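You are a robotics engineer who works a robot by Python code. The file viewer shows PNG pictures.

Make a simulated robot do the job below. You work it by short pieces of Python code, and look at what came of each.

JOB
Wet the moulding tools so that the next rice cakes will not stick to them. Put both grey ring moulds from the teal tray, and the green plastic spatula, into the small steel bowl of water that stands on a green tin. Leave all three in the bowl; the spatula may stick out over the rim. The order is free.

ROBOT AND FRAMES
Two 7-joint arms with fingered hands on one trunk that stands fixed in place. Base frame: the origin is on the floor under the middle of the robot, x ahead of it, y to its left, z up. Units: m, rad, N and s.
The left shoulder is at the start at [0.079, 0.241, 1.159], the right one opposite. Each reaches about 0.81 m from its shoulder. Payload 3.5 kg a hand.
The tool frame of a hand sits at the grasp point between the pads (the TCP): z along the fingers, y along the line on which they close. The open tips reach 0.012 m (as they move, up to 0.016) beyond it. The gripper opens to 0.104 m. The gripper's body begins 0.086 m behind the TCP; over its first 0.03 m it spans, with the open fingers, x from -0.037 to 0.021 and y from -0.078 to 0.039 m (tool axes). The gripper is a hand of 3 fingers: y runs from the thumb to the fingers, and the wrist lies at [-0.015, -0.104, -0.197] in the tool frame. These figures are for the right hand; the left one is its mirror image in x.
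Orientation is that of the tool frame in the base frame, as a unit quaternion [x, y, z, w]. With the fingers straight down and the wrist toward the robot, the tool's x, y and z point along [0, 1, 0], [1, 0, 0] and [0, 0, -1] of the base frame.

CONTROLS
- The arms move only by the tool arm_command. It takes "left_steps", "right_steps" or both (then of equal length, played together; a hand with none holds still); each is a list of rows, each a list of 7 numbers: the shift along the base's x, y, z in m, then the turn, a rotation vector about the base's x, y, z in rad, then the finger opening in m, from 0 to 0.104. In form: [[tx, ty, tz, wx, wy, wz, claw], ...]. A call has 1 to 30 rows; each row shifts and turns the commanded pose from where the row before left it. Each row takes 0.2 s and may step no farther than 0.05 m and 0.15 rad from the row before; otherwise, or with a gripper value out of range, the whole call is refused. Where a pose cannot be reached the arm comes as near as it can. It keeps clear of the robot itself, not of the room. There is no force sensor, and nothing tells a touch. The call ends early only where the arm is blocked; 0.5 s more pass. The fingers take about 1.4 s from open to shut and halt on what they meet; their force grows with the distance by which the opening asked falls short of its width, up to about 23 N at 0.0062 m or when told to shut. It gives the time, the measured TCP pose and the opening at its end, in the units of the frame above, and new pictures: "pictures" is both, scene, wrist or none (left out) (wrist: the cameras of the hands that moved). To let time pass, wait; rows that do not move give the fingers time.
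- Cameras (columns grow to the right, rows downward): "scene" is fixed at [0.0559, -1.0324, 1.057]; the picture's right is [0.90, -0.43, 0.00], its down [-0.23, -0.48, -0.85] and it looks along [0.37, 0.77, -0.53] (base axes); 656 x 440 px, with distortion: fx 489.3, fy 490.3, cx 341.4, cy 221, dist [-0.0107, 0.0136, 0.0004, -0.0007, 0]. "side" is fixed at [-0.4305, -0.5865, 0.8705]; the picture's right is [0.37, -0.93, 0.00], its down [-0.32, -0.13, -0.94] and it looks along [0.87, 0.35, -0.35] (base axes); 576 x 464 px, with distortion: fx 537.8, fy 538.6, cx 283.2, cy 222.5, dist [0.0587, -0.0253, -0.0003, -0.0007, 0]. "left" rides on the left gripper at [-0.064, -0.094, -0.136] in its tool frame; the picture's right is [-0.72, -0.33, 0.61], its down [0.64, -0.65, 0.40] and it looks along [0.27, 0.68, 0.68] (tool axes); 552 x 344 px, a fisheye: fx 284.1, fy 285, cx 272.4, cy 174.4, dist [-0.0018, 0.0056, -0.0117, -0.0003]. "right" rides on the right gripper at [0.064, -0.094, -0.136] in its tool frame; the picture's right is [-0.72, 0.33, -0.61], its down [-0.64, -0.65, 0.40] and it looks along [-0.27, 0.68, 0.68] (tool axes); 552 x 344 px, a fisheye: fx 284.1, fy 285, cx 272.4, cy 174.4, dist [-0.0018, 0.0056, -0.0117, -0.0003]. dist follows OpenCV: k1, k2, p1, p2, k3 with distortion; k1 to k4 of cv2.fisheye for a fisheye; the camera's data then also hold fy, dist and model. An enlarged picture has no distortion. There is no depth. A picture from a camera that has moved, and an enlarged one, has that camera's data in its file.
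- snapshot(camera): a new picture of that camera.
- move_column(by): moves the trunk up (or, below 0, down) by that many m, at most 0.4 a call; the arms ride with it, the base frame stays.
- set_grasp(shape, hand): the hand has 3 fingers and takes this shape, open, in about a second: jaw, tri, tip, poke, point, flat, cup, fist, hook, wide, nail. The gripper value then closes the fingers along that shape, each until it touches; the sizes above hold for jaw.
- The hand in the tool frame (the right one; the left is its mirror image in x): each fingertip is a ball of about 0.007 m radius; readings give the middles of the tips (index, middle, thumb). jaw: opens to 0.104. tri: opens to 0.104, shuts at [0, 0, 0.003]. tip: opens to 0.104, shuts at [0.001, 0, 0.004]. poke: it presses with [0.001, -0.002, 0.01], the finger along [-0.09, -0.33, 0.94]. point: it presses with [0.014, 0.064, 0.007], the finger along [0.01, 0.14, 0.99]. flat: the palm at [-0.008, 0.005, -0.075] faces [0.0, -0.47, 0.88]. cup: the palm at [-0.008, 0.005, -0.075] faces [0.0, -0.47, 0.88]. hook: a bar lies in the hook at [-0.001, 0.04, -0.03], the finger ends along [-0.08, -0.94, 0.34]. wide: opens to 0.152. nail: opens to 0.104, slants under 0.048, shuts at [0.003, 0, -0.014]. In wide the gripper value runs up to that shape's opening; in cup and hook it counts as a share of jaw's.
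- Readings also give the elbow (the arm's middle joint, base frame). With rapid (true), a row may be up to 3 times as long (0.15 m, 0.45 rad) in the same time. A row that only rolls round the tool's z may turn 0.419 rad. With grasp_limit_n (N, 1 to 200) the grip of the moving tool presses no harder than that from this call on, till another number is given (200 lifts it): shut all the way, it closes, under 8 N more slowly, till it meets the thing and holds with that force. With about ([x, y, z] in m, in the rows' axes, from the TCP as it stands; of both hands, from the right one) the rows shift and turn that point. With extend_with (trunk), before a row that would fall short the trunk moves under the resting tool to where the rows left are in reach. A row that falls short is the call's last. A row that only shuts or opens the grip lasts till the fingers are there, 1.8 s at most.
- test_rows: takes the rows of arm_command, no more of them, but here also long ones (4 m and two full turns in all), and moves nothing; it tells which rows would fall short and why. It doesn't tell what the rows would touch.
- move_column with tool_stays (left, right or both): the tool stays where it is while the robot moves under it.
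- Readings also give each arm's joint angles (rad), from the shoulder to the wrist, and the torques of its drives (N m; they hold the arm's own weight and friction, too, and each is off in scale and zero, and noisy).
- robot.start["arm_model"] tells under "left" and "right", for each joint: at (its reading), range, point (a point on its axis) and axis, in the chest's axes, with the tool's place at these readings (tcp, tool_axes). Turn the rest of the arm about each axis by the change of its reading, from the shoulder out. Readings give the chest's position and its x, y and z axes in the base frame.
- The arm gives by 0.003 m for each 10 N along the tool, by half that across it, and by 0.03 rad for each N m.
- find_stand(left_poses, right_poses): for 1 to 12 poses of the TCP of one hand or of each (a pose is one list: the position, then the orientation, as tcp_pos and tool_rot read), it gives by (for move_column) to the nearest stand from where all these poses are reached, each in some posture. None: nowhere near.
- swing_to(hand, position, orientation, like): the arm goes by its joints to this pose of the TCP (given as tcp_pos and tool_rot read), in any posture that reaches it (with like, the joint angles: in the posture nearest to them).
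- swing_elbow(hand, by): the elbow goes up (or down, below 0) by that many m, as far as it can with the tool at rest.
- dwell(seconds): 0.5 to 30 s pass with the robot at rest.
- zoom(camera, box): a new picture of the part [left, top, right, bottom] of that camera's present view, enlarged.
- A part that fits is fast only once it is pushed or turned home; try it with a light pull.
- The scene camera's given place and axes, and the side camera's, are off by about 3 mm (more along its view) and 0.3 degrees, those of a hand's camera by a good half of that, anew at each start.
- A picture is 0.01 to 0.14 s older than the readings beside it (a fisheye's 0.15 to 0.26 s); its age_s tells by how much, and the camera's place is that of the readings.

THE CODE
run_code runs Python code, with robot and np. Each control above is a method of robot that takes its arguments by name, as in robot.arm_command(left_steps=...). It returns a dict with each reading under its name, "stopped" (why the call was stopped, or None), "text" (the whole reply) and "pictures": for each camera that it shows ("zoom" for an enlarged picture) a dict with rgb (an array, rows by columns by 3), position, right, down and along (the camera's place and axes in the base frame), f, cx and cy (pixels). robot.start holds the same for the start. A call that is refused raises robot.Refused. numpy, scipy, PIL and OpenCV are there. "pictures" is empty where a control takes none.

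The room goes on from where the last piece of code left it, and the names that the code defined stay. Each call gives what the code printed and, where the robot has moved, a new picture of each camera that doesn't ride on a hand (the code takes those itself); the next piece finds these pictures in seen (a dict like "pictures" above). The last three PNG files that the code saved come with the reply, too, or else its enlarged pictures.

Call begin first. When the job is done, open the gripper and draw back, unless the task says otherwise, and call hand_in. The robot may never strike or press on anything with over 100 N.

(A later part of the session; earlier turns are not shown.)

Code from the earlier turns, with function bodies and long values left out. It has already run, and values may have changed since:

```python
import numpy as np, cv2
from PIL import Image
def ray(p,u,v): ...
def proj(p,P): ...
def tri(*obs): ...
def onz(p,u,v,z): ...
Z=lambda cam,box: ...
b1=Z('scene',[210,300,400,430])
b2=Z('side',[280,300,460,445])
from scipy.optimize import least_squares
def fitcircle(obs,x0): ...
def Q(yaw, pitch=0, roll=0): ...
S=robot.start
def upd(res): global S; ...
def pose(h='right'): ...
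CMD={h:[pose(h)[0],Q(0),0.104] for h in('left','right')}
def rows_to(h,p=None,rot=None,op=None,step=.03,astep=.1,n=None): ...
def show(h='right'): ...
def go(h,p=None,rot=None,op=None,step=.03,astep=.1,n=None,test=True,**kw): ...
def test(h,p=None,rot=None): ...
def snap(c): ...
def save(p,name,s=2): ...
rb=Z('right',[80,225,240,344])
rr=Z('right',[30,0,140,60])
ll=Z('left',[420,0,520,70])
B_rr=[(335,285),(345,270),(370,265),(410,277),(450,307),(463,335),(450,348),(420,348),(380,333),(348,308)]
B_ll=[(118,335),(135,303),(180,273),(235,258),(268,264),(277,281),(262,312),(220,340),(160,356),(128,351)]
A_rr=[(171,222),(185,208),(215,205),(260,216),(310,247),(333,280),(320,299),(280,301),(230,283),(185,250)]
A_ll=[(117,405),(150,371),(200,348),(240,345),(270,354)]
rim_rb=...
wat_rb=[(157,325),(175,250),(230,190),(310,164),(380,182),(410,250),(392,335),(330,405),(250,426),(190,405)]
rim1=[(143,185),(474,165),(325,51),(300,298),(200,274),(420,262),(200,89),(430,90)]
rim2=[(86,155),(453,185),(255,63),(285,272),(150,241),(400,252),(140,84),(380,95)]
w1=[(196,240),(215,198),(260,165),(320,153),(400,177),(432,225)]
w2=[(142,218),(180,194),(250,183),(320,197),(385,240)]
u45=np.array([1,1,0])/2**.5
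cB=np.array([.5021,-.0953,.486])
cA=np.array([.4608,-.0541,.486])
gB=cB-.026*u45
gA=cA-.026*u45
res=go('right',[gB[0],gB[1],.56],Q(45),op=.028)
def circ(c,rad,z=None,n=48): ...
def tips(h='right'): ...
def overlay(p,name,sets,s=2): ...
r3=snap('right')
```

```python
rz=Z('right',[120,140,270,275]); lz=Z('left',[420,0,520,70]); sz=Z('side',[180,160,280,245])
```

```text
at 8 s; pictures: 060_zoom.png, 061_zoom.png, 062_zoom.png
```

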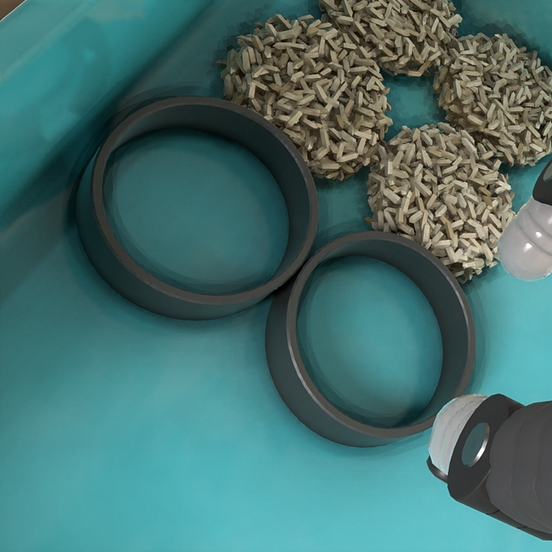

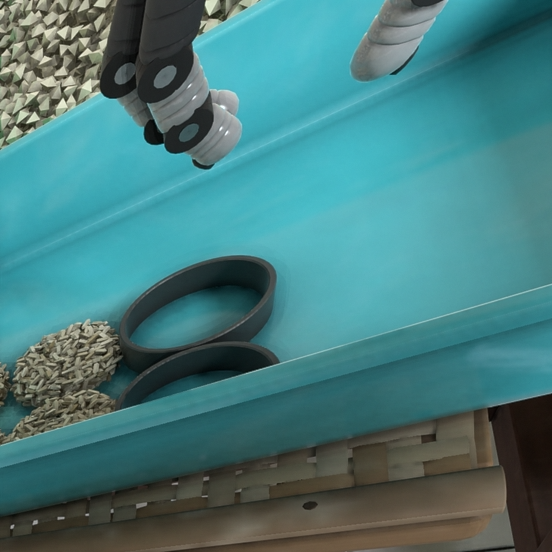

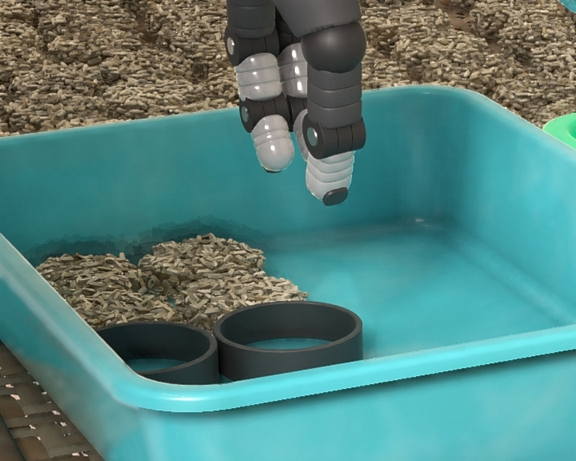

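```python
B_rz=[(287,325),(298,275),(330,242),(370,231),(420,246),(460,285),(476,345),(465,392),(385,437),(335,418),(300,375)]
A_rz=[(91,185),(108,135),(150,103),(200,97),(260,115),(305,163),(319,215),(300,268),(260,295),(210,304),(150,286),(105,238)]
for o in ([(rr,B_rr)],[(ll,B_ll)],[(rr,B_rr),(ll,B_ll)]): print('B',fitcircle([(rz,B_rz)]+o,[.5,-.1,.49,.03])[0])
for o in ([(rr,A_rr)],[(rr,A_rr),(ll,A_ll)]): print('A',fitcircle([(rz,A_rz)]+o,[.46,-.05,.49,.03])[0])
T=tips();print(T,proj(sz,T),proj(lz,T),proj(rz,T))
for z in(.482,.486,.49):
    def fz(p,pts,z):
        P=np.array([onz(p,u,v,z)[:2] for u,v in pts]);s=least_squares(lambda x:np.hypot(*(P-x[:2]).T)-x[2],[*P.mean(0),.03]);return s.x.round(4)
    print(z,fz(rz,A_rz,z),fz(rz,B_rz,z))
for z in (.462,.466,.47,.474):
    print(z,[np.hypot(*(onz(rz,u,v,z)[:2]-fz(rz,B_rz,.486)[:2])).round(4) for u,v in[(265,340),(280,395),(320,435)]])
```

```text
B [ 0.4968 -0.0981  0.4893  0.028 ]
B [ 0.5012 -0.0965  0.4849  0.0288]
B [ 0.5006 -0.0959  0.4859  0.0286]
A [ 0.4565 -0.0579  0.4899  0.028 ]
A [ 0.4591 -0.0554  0.4866  0.0286]
[[ 0.49214508 -0.09605077  0.55784844]
 [ 0.50543315 -0.10793669  0.55789293]
 [ 0.46660705 -0.13075674  0.55917331]] [[269.41563565 158.73881737]
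 [314.30279228 152.47833726]
 [322.74396352 184.65263463]] [[224.57734864 153.69133619]
 [220.7292058  127.59373087]
 [391.8099196   62.85493248]] [[524.58652014 237.22877411]
 [586.10964009 284.14942303]
 [471.46240328 427.00428993]]
0.482 [ 0.4595 -0.0549  0.0288] [ 0.5007 -0.0964  0.0288]
0.486 [ 0.4579 -0.0564  0.0282] [ 0.4983 -0.0972  0.0282]
0.49 [ 0.4563 -0.0579  0.0277] [ 0.496  -0.0979  0.0277]
0.462 [np.float64(0.0246), np.float64(0.0237), np.float64(0.0247)]
0.466 [np.float64(0.0261), np.float64(0.0255), np.float64(0.0261)]
0.47 [np.float64(0.0276), np.float64(0.0274), np.float64(0.0275)]
0.474 [np.float64(0.0292), np.float64(0.0292), np.float64(0.0289)]
at 8 s; pictures: none, as the robot has not moved
```

```python
cB=np.array([.4988,-.097,.486]);cA=np.array([.4582,-.0562,.486])
xt=Q(45).apply([1,0,0])
gB=cB-.025*u45+.002*xt
def fine(h,p,**kw):
    # shift the command so that the measured TCP meets p
    e=np.array(p)-pose(h)[0]
    return go(h,CMD[h][0]+e,**kw)
go('right',[gB[0],gB[1],.51],step=.015)
fine('right',[gB[0],gB[1],.50])
r3=snap('right');overlay(r3,'r',[(circ(cA,.0283),(255,0,0)),(circ(cB,.0283),(255,0,0)),(tips(),(255,255,0))])
sz=Z('side',[190,180,270,245]);save(sz,'s',1)
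```

```text
right t 9.2 tcp [ 0.478  -0.1127  0.5095] err [-0.0017  0.0006 -0.0005] roterr [ 0.001  0.002 -0.   ] open 0.0292 elbow [0.1818, -0.3422, 0.7572] q [0.422, 0.405, -0.637, 1.614, 0.55, -0.85, -0.244]
right t 9.9 tcp [ 0.4801 -0.1134  0.501 ] err [-0.0013  0.0004  0.0005] roterr [ 0.001  0.002 -0.   ] open 0.0292 elbow [0.1864, -0.3402, 0.7607] q [0.429, 0.396, -0.642, 1.574, 0.559, -0.822, -0.264]
at 10 s; pictures: scene, side, r.png, s.png
```

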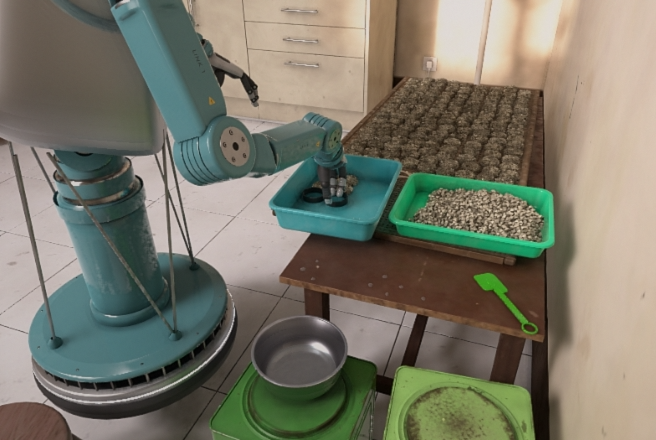

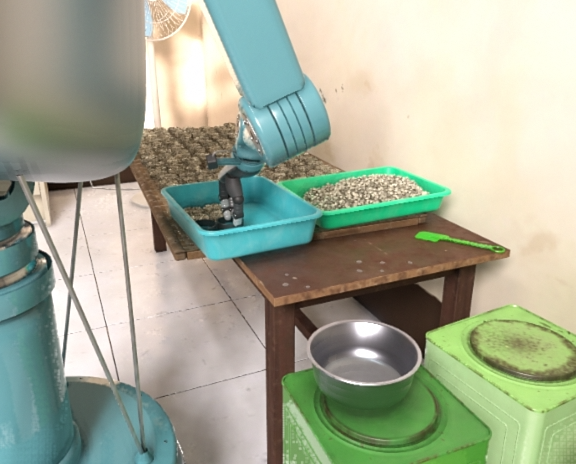

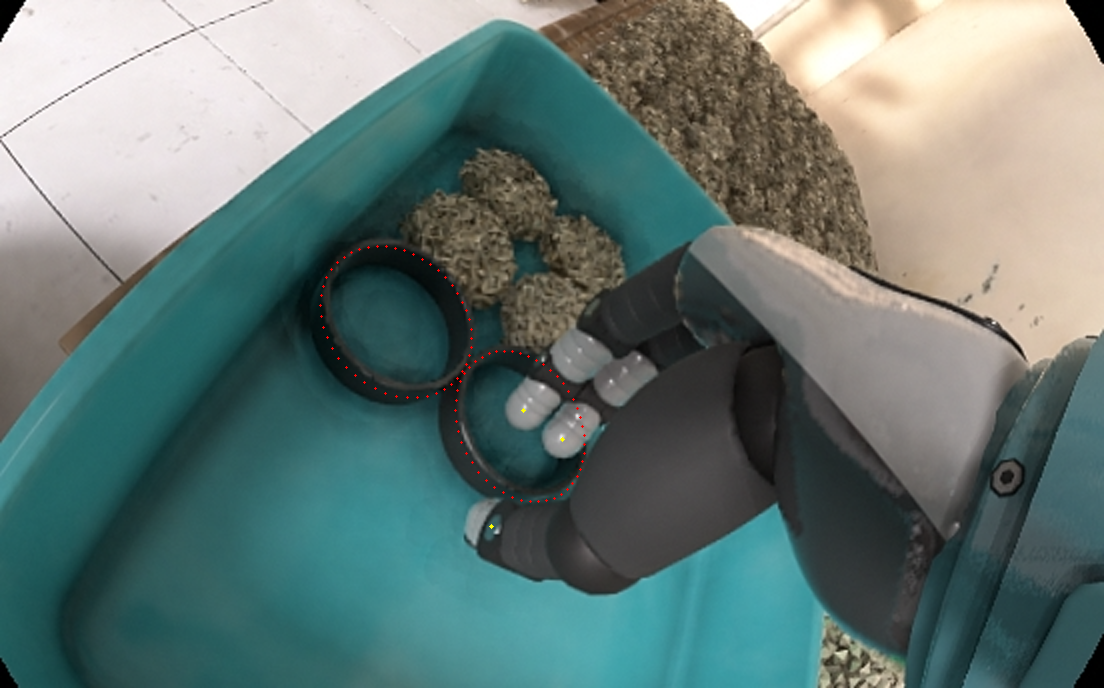

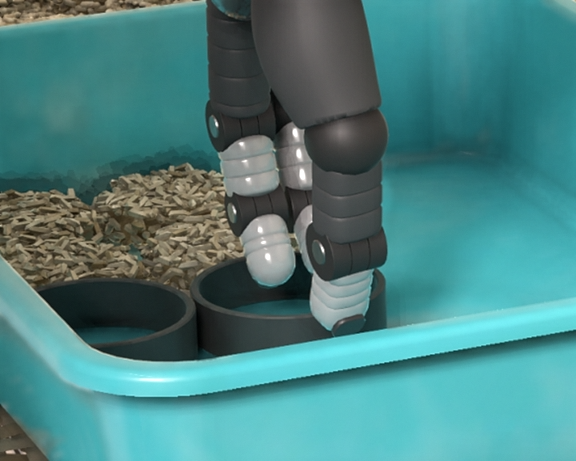

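```python
go('right',CMD['right'][0]+[0,0,-.0168],step=.006)
go('right',op=.014,n=1,grasp_limit_n=8)
res=go('right',op=0,n=4,grasp_limit_n=8)
print(res['right_fingertips'])
r3=snap('right');overlay(r3,'r',[(circ(cA,.0283),(255,0,0)),(circ(cB,.0283),(255,0,0)),(tips(),(255,255,0))])
lz=Z('left',[420,0,520,70]);save(lz,'l',1)
```

```text
right t 10.8 tcp [ 0.4811 -0.1156  0.4851] err [-0.0003 -0.0018  0.0014] roterr [ 0.001  0.002 -0.   ] open 0.0292 elbow [0.1868, -0.3398, 0.754] q [0.438, 0.384, -0.654, 1.501, 0.578, -0.766, -0.297]
right t 12.7 tcp [ 0.4809 -0.1156  0.4852] err [-0.0005 -0.0018  0.0015] roterr [ 0.001  0.002 -0.   ] open 0.0141 elbow [0.1868, -0.3398, 0.754] q [0.438, 0.384, -0.654, 1.503, 0.576, -0.768, -0.297]
right t 14.1 tcp [ 0.4809 -0.1156  0.4852] err [-0.0005 -0.0018  0.0015] roterr [ 0.001  0.002 -0.   ] open 0.0019 elbow [0.1868, -0.3398, 0.754] q [0.438, 0.384, -0.654, 1.503, 0.576, -0.768, -0.297]
[[0.005, 0.0061, 0.0034], [-0.0113, 0.0079, 0.0038], [-0.0006, -0.0074, 0.0032]]
at 14 s; pictures: scene, side, r.png, l.png
```

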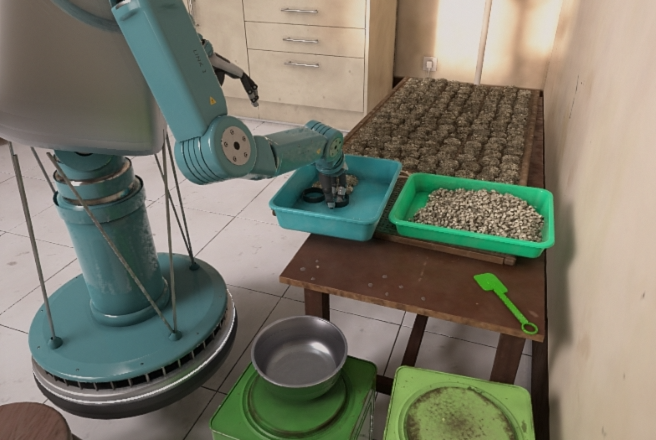

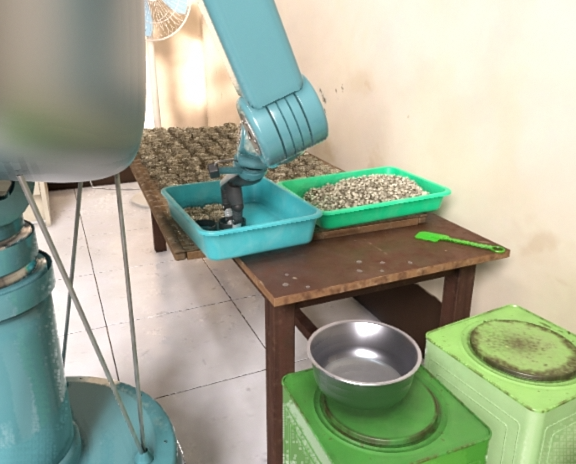

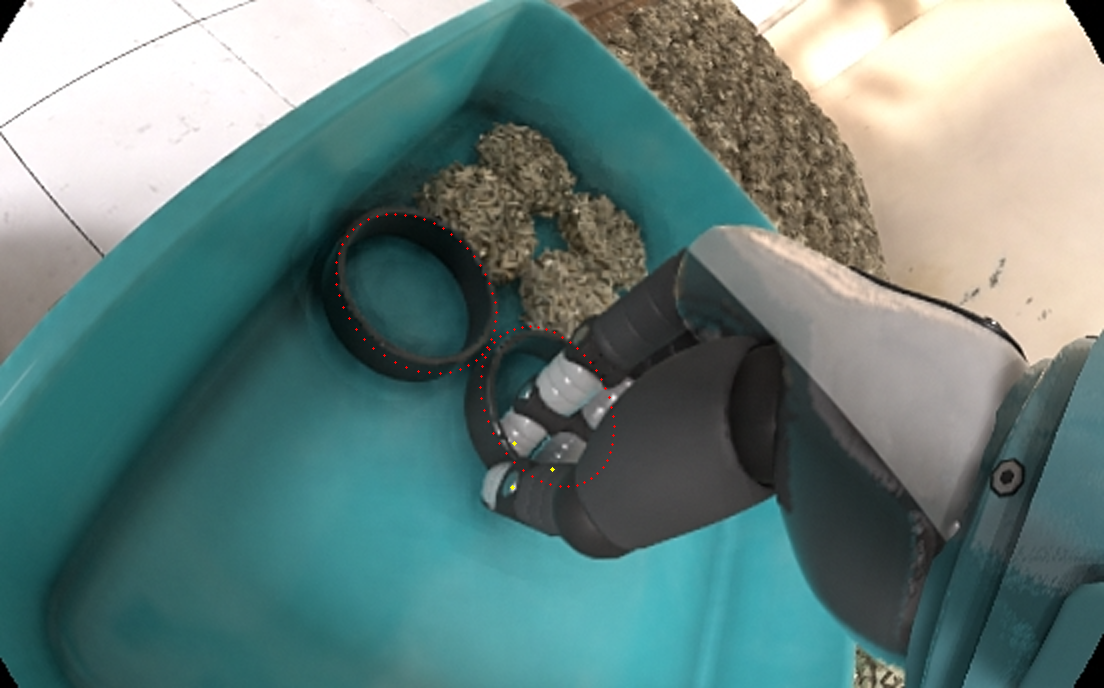

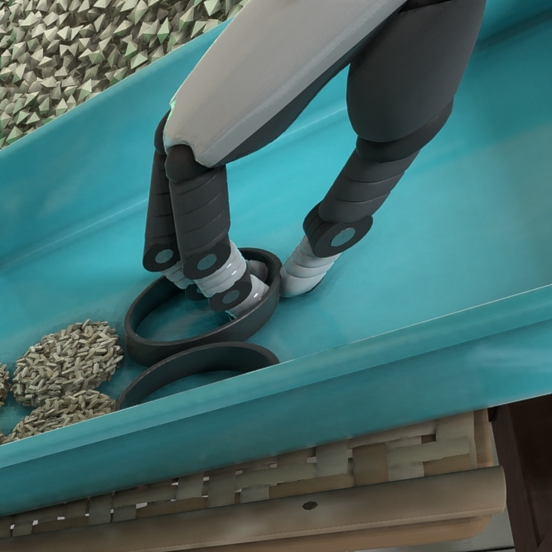

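```python
go('right',CMD['right'][0]+[0,0,.025],step=.006)
lz=Z('left',[420,0,520,70]);save(lz,'l',1)
r3=snap('right');save(r3,'r')
sz=Z('side',[190,180,270,245]);save(sz,'s',1)
```

```text
right t 15.4 tcp [ 0.4818 -0.1143  0.5079] err [ 0.0004 -0.0005 -0.0008] roterr [ 0.001  0.002 -0.   ] open 0.002 elbow [0.185, -0.344, 0.7583] q [0.431, 0.407, -0.637, 1.604, 0.559, -0.843, -0.251]
at 15 s; pictures: scene, side, l.png, r.png, s.png
```

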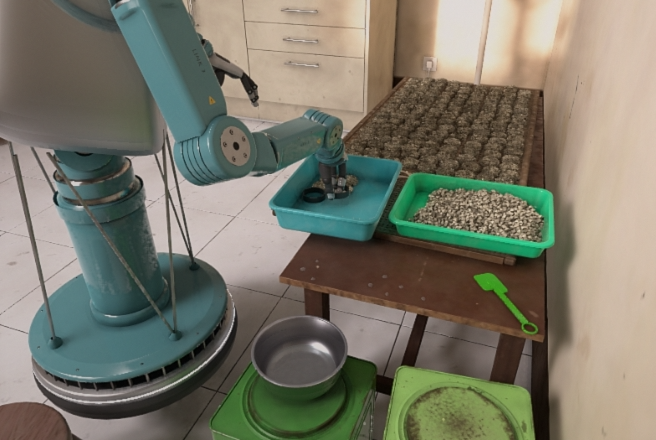

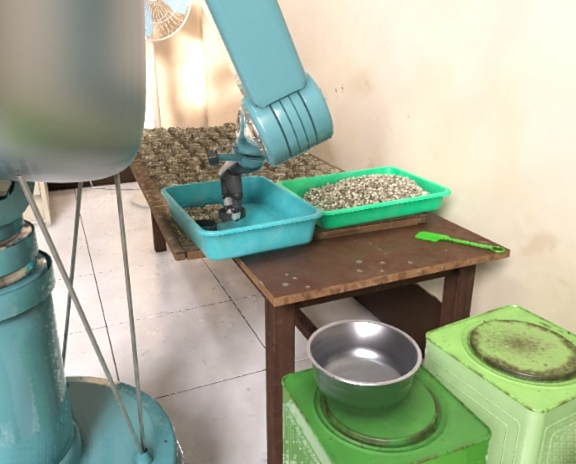

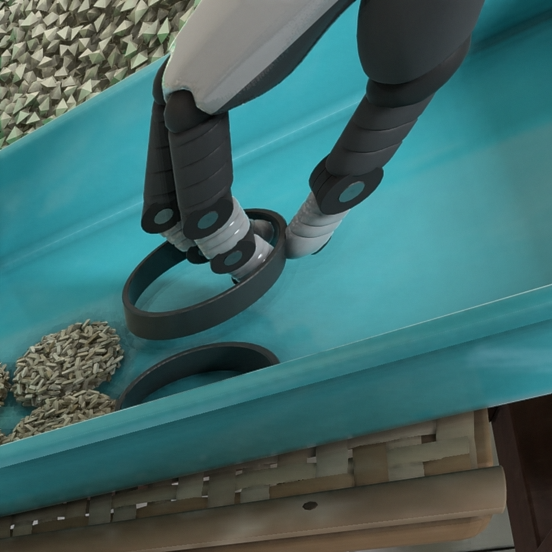

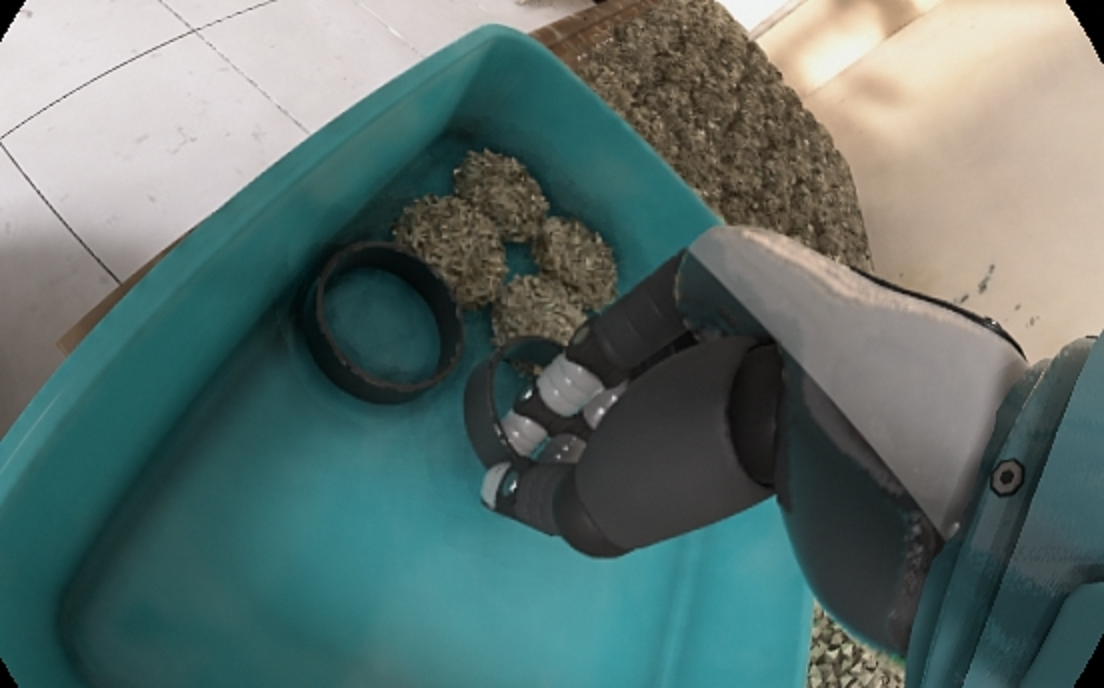

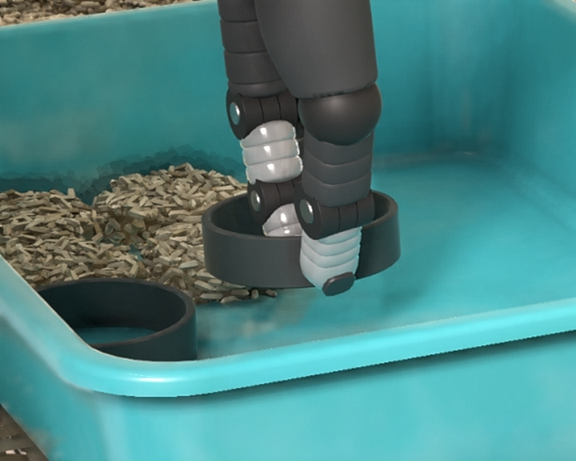

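```python
go('right',CMD['right'][0]+[0,0,.09],step=.015)
cW=np.array([.263,-.438,.348])
for y in (-90,-60,-45,-30,0,30,45,60,90):
    print(y,robot.find_stand(right_poses=[[.25,-.438,.345]+list(Q(y).as_quat())])['text'], robot.find_stand(right_poses=[[.263,-.438,.375]+list(Q(y,0,-28).as_quat())])['text'])
print(Q(0,0,-28).as_matrix().round(2))
# tin top
print(tri((rb,45,200),(b2,10,250)), tri((rb,462,122),(b1,572,218)))
lid_rb=[(128,440),(150,485),(200,525),(260,542),(330,520),(400,465)]
lid_b1=[(143,320),(150,380),(200,430),(400,425),(455,365),(464,310)]
lid_b2=[(143,325),(170,380),(250,428),(340,443),(440,420),(495,370),(498,320)]
print(fitcircle([(b1,lid_b1),(b2,lid_b2)],[.25,-.45,.33,.08]))
print(fitcircle([(rb,lid_rb),(b2,lid_b2)],[.25,-.45,.33,.08]))
```

```text
right t 17.0 tcp [ 0.4809 -0.1157  0.5982] err [-0.0005 -0.0019 -0.0005] roterr [ 0.001  0.002 -0.   ] open 0.0017 elbow [0.1906, -0.3672, 0.7712] q [0.459, 0.473, -0.586, 1.911, 0.562, -1.115, -0.117]
-90 by: -0.1 by: -0.1
-60 by: -0.1 by: -0.1
-45 by: -0.1 by: -0.1
-30 by: -0.1 by: -0.1
0 by: -0.1 by: -0.1
30 by: -0.1 by: -0.1
45 by: -0.1 by: -0.1
60 by: -0.1 by: -0.1
90 by: -0.1 by: -0.1
[[ 0.    1.    0.  ]
 [ 0.88  0.   -0.47]
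 [-0.47  0.   -0.88]]
(array([ 0.2438, -0.3145,  0.3363]), [0.0025, 0.0025]) (array([ 0.3983, -0.4761,  0.3331]), [0.002, 0.002])
(array([ 0.2385, -0.4746,  0.346 ,  0.0842]), array([-0.0004,  0.0042,  0.0051,  0.0058,  0.0031, -0.0017, -0.0012,
        0.0008, -0.0006, -0.003 , -0.0059, -0.004 , -0.0022]))
(array([ 0.2487, -0.469 ,  0.3391,  0.0848]), array([ 0.0031,  0.0014, -0.0006,  0.0005, -0.0013, -0.0019, -0.0037,
       -0.0001,  0.0008,  0.0003, -0.0012,  0.0008,  0.0018]))
at 17 s; pictures: scene, side
```

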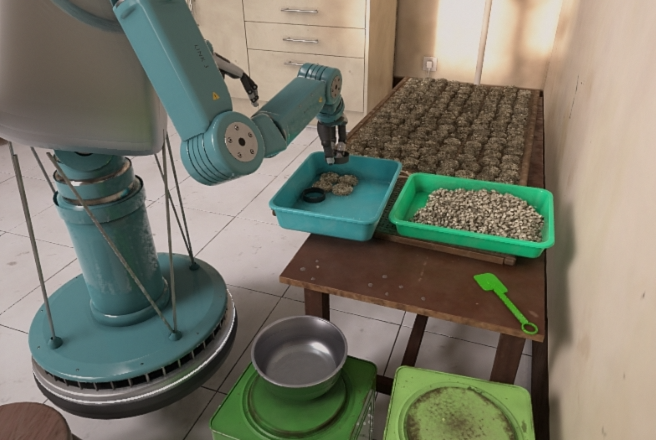

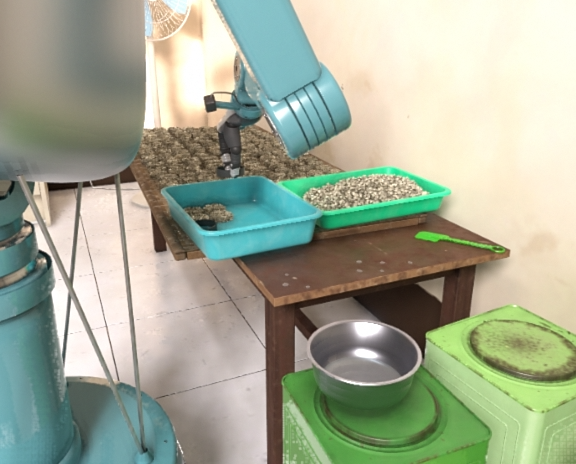

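```python
go('left',[.42,.27,.68])
test('right',[.28,-.44,.60],Q(0))
go('right',[.28,-.44,.60],Q(0),step=.025)
r4=snap('right');overlay(r4,'r',[(circ([.263,-.438,.405],.0855),(255,0,0)),(circ(cW,.0645),(0,0,255)),(tips(),(255,255,0))])
```

```text
left t 18.4 tcp [0.4208 0.269  0.6821] err [ 0.0008 -0.001   0.0021] roterr [ 0.001  0.007 -0.001] open 0.1038 elbow [0.0826, 0.4083, 0.7881] q [0.019, 0.597, -0.08, 2.443, 0.284, -1.428, 0.499]
every row is in reach
right fingertips at the last pose, as now bent (base frame): [[0.287, -0.436, 0.595], [0.288, -0.452, 0.595], [0.272, -0.441, 0.596]]
right t 22.1 tcp [ 0.2809 -0.4411  0.5995] err [ 0.0009 -0.0011 -0.0005] roterr [0.    0.003 0.006] open 0.0016 elbow [-0.0635, -0.4596, 0.9427] q [-0.929, 0.759, 0.506, 2.154, 0.712, -0.456, 0.183]
at 22 s; pictures: scene, side, r.png
```

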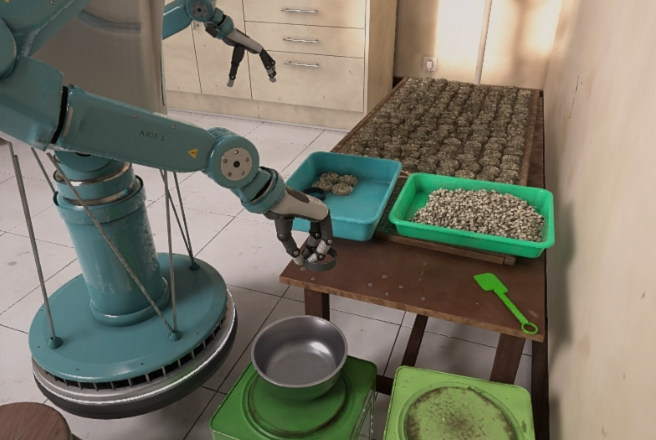

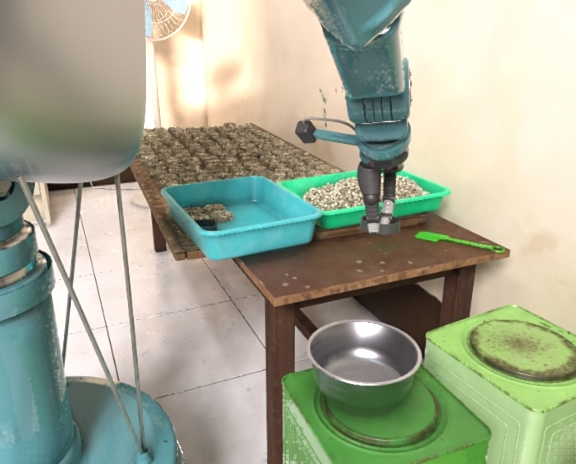

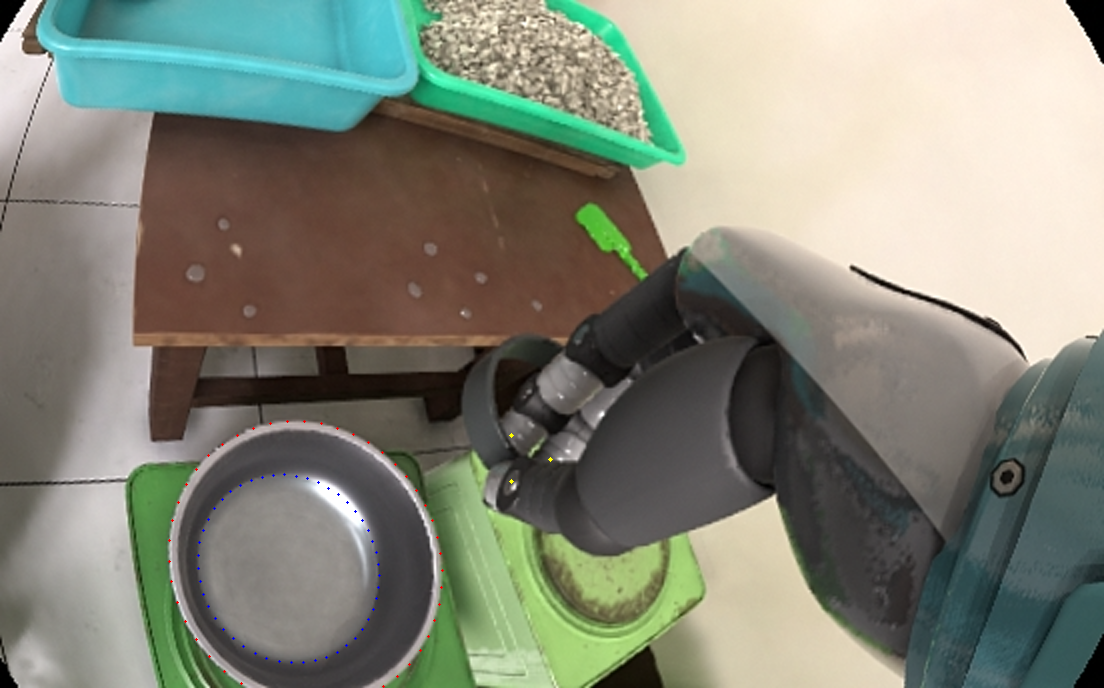

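```python
go('right',[.262,-.44,.60],step=.02)
res=upd(robot.move_column(by=-0.10));print(res['text'])
for h in('left','right'): CMD[h][0]=pose(h)[0]
for y in (30,-45,50): test('right',[.262,-.44,.35],Q(y))
r4=snap('right');overlay(r4,'r',[(circ([.263,-.438,.405],.0855),(255,0,0)),(circ(cW,.0645),(0,0,255)),(tips(),(255,255,0))])
```

```text
right t 22.7 tcp [ 0.2614 -0.4401  0.5995] err [-0.0006 -0.0001 -0.0005] roterr [-0.001  0.004  0.006] open 0.0016 elbow [-0.0737, -0.4526, 0.9531] q [-0.991, 0.731, 0.522, 2.168, 0.714, -0.412, 0.161]
time: 24.4
left_tcp_pos: [0.4179, 0.2707, 0.5612]
left_tool_rot: [0.707, 0.706, -0.028, -0.027]
left_opening: 0.1038
left_shape: jaw
left_fingertips: [[-0.0061, 0.0587, 0.0023], [0.011, 0.0586, 0.0037], [0.0005, -0.0593, 0.0016]]
left_joint angles: [-0.012, 0.569, -0.026, 2.512, 0.267, -1.424, 0.469]
left_joint torques: [1.33, 3.42, 2.1, 4.63, -0.25, 0.61, -0.04]
left_elbow: [0.0839, 0.4025, 0.6928]
right_tcp_pos: [0.2617, -0.4414, 0.5012]
right_tool_rot: [0.707, 0.707, -0.002, -0.001]
right_opening: 0.0016
right_shape: jaw
right_fingertips: [[0.0058, 0.0068, 0.0035], [-0.0099, 0.008, 0.0025], [-0.0006, -0.0074, 0.0032]]
right_joint angles: [-1.04, 0.698, 0.548, 2.182, 0.681, -0.251, 0.183]
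right_joint torques: [-2.89, 1.62, 2.58, 3.41, -0.01, 0.5, 0.02]
right_elbow: [-0.0486, -0.4451, 0.8887]
trunk travel left (down, up): [-0.037, 0.717]
chest position: [0.1535, -0.0, 0.9433]
chest axes: [[0.9058, 0.0, -0.4238], [0.0, 1.0, 0.0], [0.4238, 0.0, 0.9058]]
every row is in reach
right fingertips at the last pose, as now bent (base frame): [[0.265, -0.431, 0.345], [0.274, -0.444, 0.345], [0.255, -0.444, 0.346]]
every row is in reach
right fingertips at the last pose, as now bent (base frame): [[0.272, -0.441, 0.345], [0.261, -0.453, 0.345], [0.257, -0.434, 0.346]]
every row is in reach
right fingertips at the last pose, as now bent (base frame): [[0.262, -0.431, 0.345], [0.275, -0.44, 0.345], [0.257, -0.446, 0.346]]
at 24 s; pictures: scene, side, r.png
```

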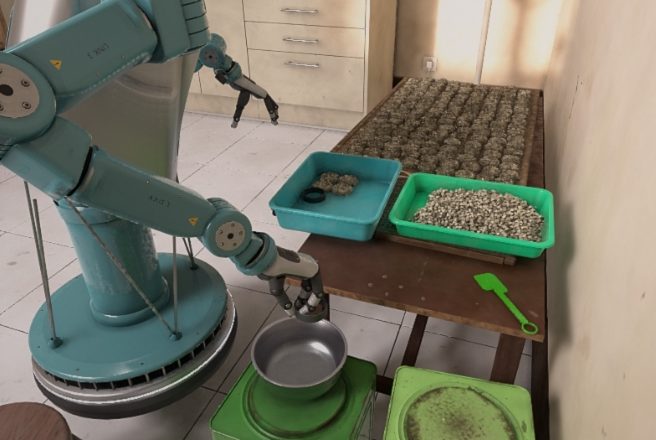

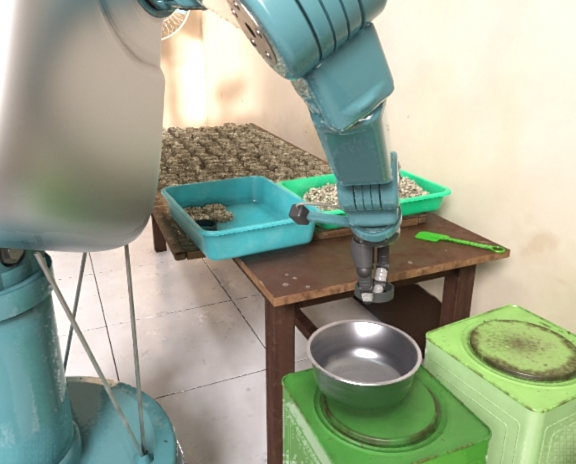

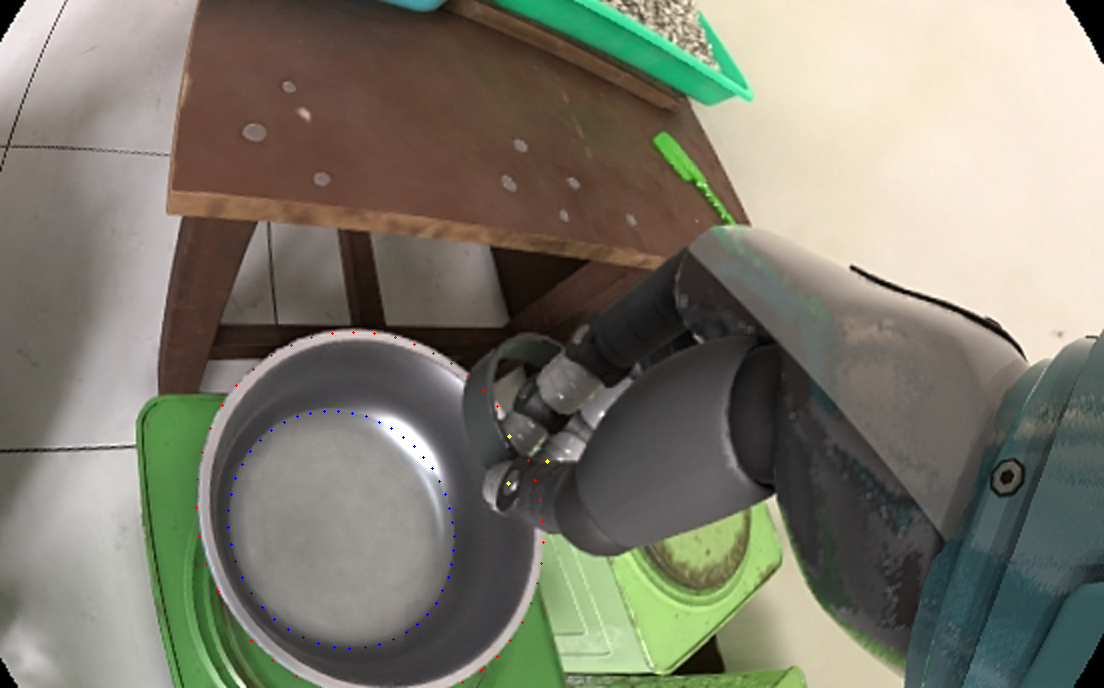

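```python
rb2=Z('right',[85,155,290,344]); sc=Z('scene',[270,265,350,335]); sd=Z('side',[335,260,415,320])
```

```text
at 24 s; pictures: 111_zoom.png, 112_zoom.png, 113_zoom.png
```

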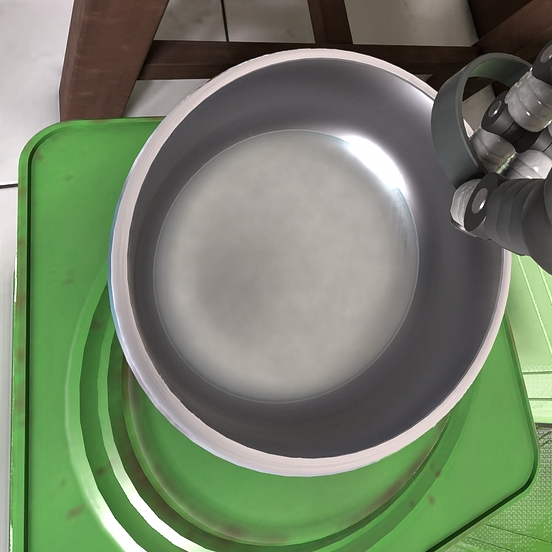

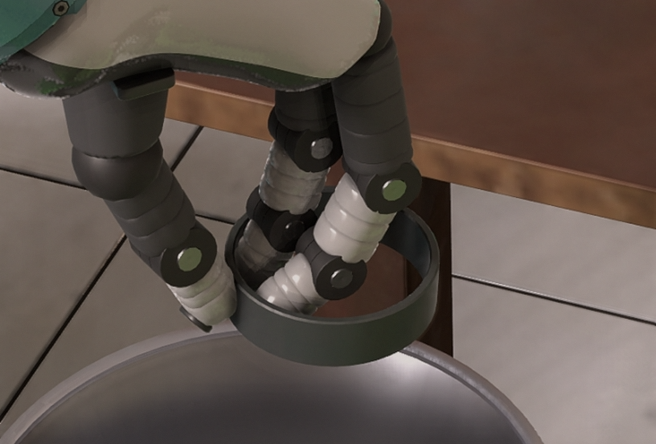

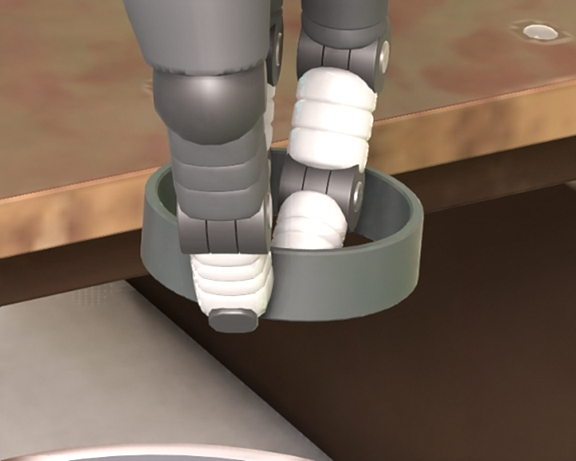

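```python
rim_rb2=[(110,280),(125,180),(175,105),(250,59),(320,48),(390,62),(511,270),(495,340),(450,410),(380,461),(300,476),(220,458),(150,400),(120,335)]
wat_rb2=[(153,270),(170,205),(220,151),(290,129),(360,145),(405,195),(419,255),(402,325),(350,383),(280,403),(210,382),(165,325)]
print('rim',fitcircle([(rb,rim_rb),(rb2,rim_rb2)],[.27,-.43,.41,.09]))
print('rim',fitcircle([(rb,rim_rb),(rb2,rim_rb2),(b2,rim2)],[.27,-.43,.41,.09])[0])
print('wat',fitcircle([(rb,wat_rb),(rb2,wat_rb2)],[.27,-.43,.35,.06]))
print('wat',fitcircle([(rb,wat_rb),(rb2,wat_rb2),(b2,w2)],[.27,-.43,.35,.06])[0])
lid_rb2=[(128,400),(140,455),(190,520),(270,545),(350,527),(420,472),(450,415)]
print('lid',fitcircle([(rb,lid_rb),(rb2,lid_rb2),(b2,lid_b2)],[.25,-.45,.33,.08]))
print(tips(),proj(sc,tips()),proj(sd,tips()))
```

```text
rim (array([ 0.2633, -0.4376,  0.4074,  0.0848]), array([-0.0004, -0.0006,  0.0003,  0.0008, -0.0001, -0.0011,  0.0007,
        0.0003, -0.0004, -0.0003, -0.0003,  0.0002,  0.0008, -0.0004,
       -0.0005,  0.0001,  0.0003, -0.    , -0.0003,  0.0003, -0.    ,
       -0.0001, -0.0003,  0.0004,  0.0001,  0.0004,  0.0004, -0.0004]))
rim [ 0.2635 -0.4379  0.4078  0.0852]
wat (array([ 0.2648, -0.4384,  0.3473,  0.0647]), array([-0.0004, -0.    , -0.0007, -0.0013,  0.0026, -0.0003, -0.0012,
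        0.0003,  0.    ,  0.0008,  0.0002,  0.0006,  0.0003, -0.0003,
        0.0005, -0.0003, -0.0006, -0.0002,  0.0007,  0.0002, -0.0002,
       -0.0006]))
wat [ 0.2643 -0.4382  0.3498  0.0644]
lid (array([ 0.2466, -0.4694,  0.3407,  0.0844]), array([ 0.0022, -0.0001, -0.0025, -0.0016, -0.0034, -0.0034,  0.0004,
        0.0015,  0.0023,  0.002 ,  0.002 ,  0.0023, -0.0003, -0.0036,
       -0.    ,  0.0008,  0.0002, -0.0013,  0.0008,  0.0018]))
[[ 0.26848507 -0.43560498  0.49766298]
 [ 0.26968935 -0.45130355  0.49868008]
 [ 0.25428649 -0.4420045   0.49803228]] [[280.69994183 251.98140711]
 [306.90550053 283.9336451 ]
 [239.55264803 281.28616026]] [[210.42580412 262.17138747]
 [288.26976555 268.64017607]
 [224.93007916 297.26752569]]
at 24 s; pictures: none, as the robot has not moved
```

```python
cW=np.array([.2637,-.438,.348])
def ringtcp(dirdeg,d,yaw):
    c=cW+d*np.array([np.cos(np.radians(dirdeg)),np.sin(np.radians(dirdeg)),0])
    return c-Q(yaw).apply([-.003,.025,0]),c
p1,c1=ringtcp(40,.028,30);print(p1,c1)
go('right',[p1[0],p1[1],.45],Q(30),step=.015)
go('right',[p1[0],p1[1],.378],step=.012)
r4=snap('right');overlay(r4,'r',[(circ([*cW[:2],.4075],.085),(255,0,0)),(circ(cW,.0645),(0,0,255)),(tips(),(255,255,0))])
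sc=Z('scene',[245,300,355,400]);save(sc,'s',1)
```

```text
[ 0.26199861 -0.42990387  0.348     ] [ 0.28514924 -0.42000195  0.348     ]
right t 26.1 tcp [ 0.263  -0.4281  0.4492] err [ 0.001   0.0018 -0.0008] roterr [-0.003 -0.001  0.004] open 0.0016 elbow [0.076, -0.5251, 0.9044] q [-1.124, 1.222, 0.314, 1.904, 0.649, 0.185, 0.103]
right t 28.0 tcp [ 0.2613 -0.4294  0.3764] err [-0.0007  0.0005 -0.0016] roterr [0.    0.    0.004] open 0.0026 elbow [0.0903, -0.5167, 0.8372] q [-0.496, 1.176, -0.311, 1.627, 0.567, 0.243, 0.14]
at 28 s; pictures: scene, side, r.png, s.png
```

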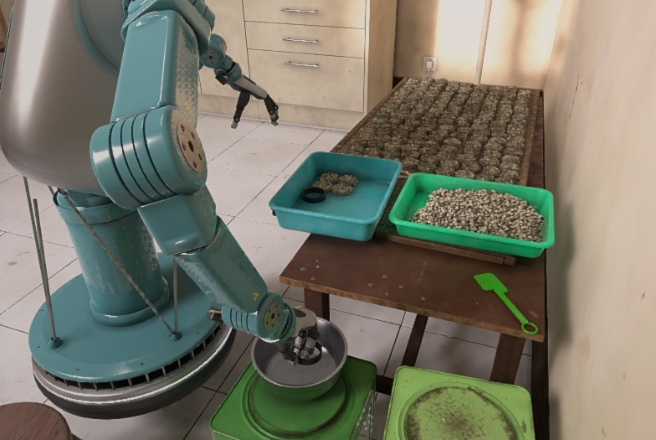

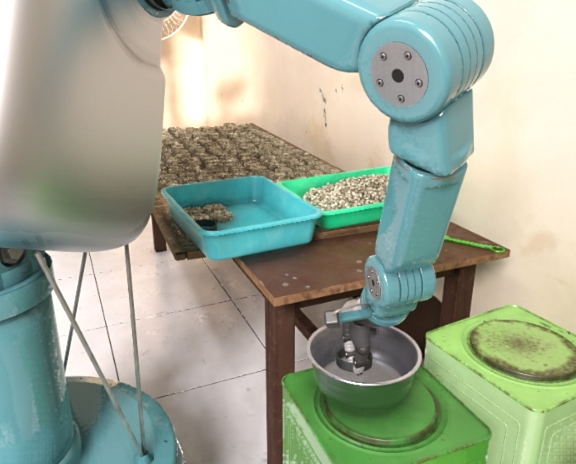

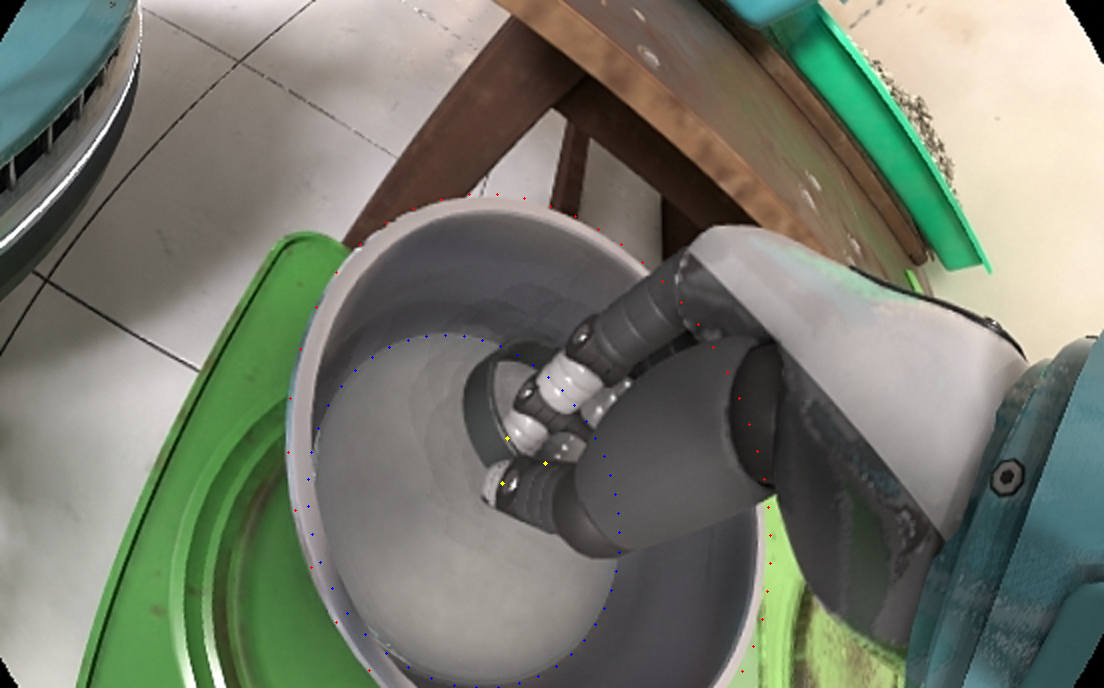

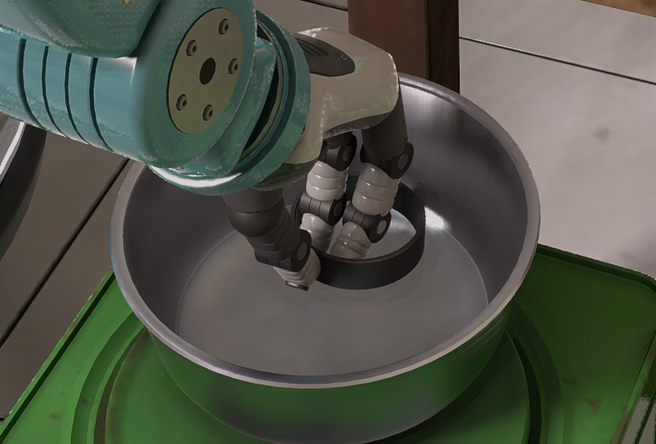

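```python
go('right',CMD['right'][0]+[0,0,-.017],step=.004)
print(S['right_fingertips'],S['right_joint torques'])
rz=Z('right',[190,140,330,280])
sc=Z('scene',[245,300,355,400])
```

```text
right t 29.3 tcp [ 0.2632 -0.4295  0.3601] err [ 0.0012  0.0004 -0.0009] roterr [0.    0.    0.004] open 0.0026 elbow [0.093, -0.5111, 0.8214] q [-0.379, 1.148, -0.421, 1.553, 0.527, 0.262, 0.171]
[[0.0058, 0.0068, 0.0035], [-0.0099, 0.008, 0.0025], [0.001, -0.0081, 0.0025]] [-0.65, 9.55, 1.26, 1.87, 0.02, 0.44, 0.09]
at 29 s; pictures: scene, side, 120_zoom.png, 121_zoom.png
```

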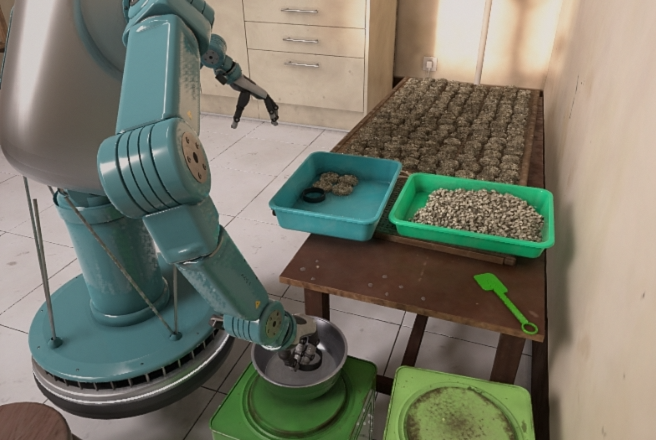

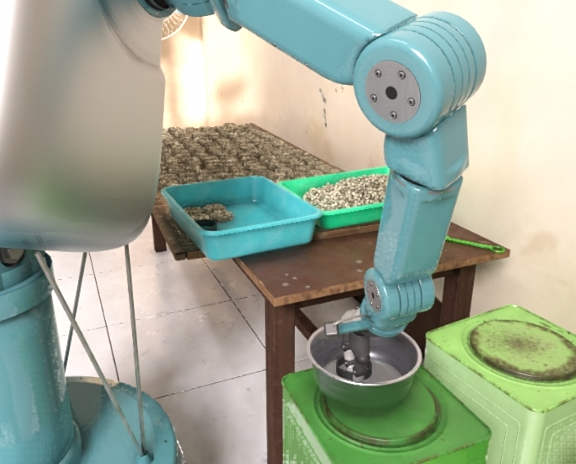

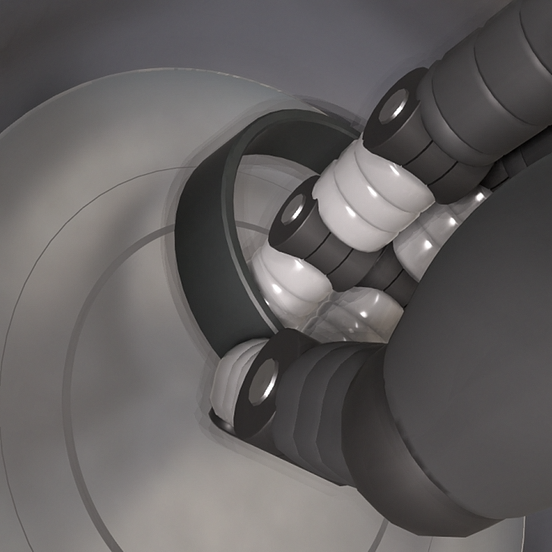

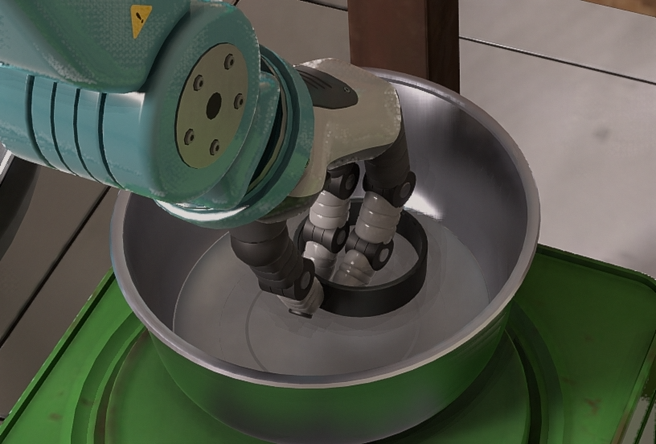

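```python
go('right',CMD['right'][0]+[0,0,-.0025],step=.004)
go('right',op=.012,n=2)
go('right',op=.024,n=2)
go('right',CMD['right'][0]+[0,0,.03],step=.006)
go('right',[.262,-.44,.50],step=.02)
rb3=Z('right',[85,155,290,344])
sc=Z('scene',[245,300,355,400])
```

```text
right t 29.8 tcp [ 0.2623 -0.43    0.3561] err [ 0.0003 -0.0001 -0.0024] roterr [-0.001  0.003  0.004] open 0.0026 elbow [0.0936, -0.5099, 0.8186] q [-0.36, 1.143, -0.438, 1.539, 0.52, 0.265, 0.176]
right t 31.2 tcp [ 0.2624 -0.43    0.3562] err [ 0.0004 -0.0001 -0.0023] roterr [-0.001  0.003  0.004] open 0.0114 elbow [0.0936, -0.5099, 0.8186] q [-0.36, 1.143, -0.438, 1.539, 0.52, 0.265, 0.176]
right t 32.2 tcp [ 0.2624 -0.43    0.3562] err [ 0.0004 -0.0001 -0.0023] roterr [-0.002  0.001  0.004] open 0.0236 elbow [0.0936, -0.5099, 0.8186] q [-0.36, 1.143, -0.438, 1.539, 0.52, 0.265, 0.176]
right t 33.6 tcp [ 0.2613 -0.4299  0.387 ] err [-0.0007  0.     -0.0015] roterr [-0.002  0.001  0.004] open 0.0236 elbow [0.0866, -0.5165, 0.8475] q [-0.572, 1.194, -0.234, 1.67, 0.59, 0.23, 0.124]
right t 35.6 tcp [ 0.262  -0.4392  0.5   ] err [0.     0.0008 0.    ] roterr [-0.003 -0.001  0.004] open 0.0236 elbow [0.0027, -0.4913, 0.9121] q [-1.162, 0.927, 0.628, 2.037, -1.014, 0.3, 1.667]
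at 36 s; pictures: scene, side, 128_zoom.png, 129_zoom.png
```

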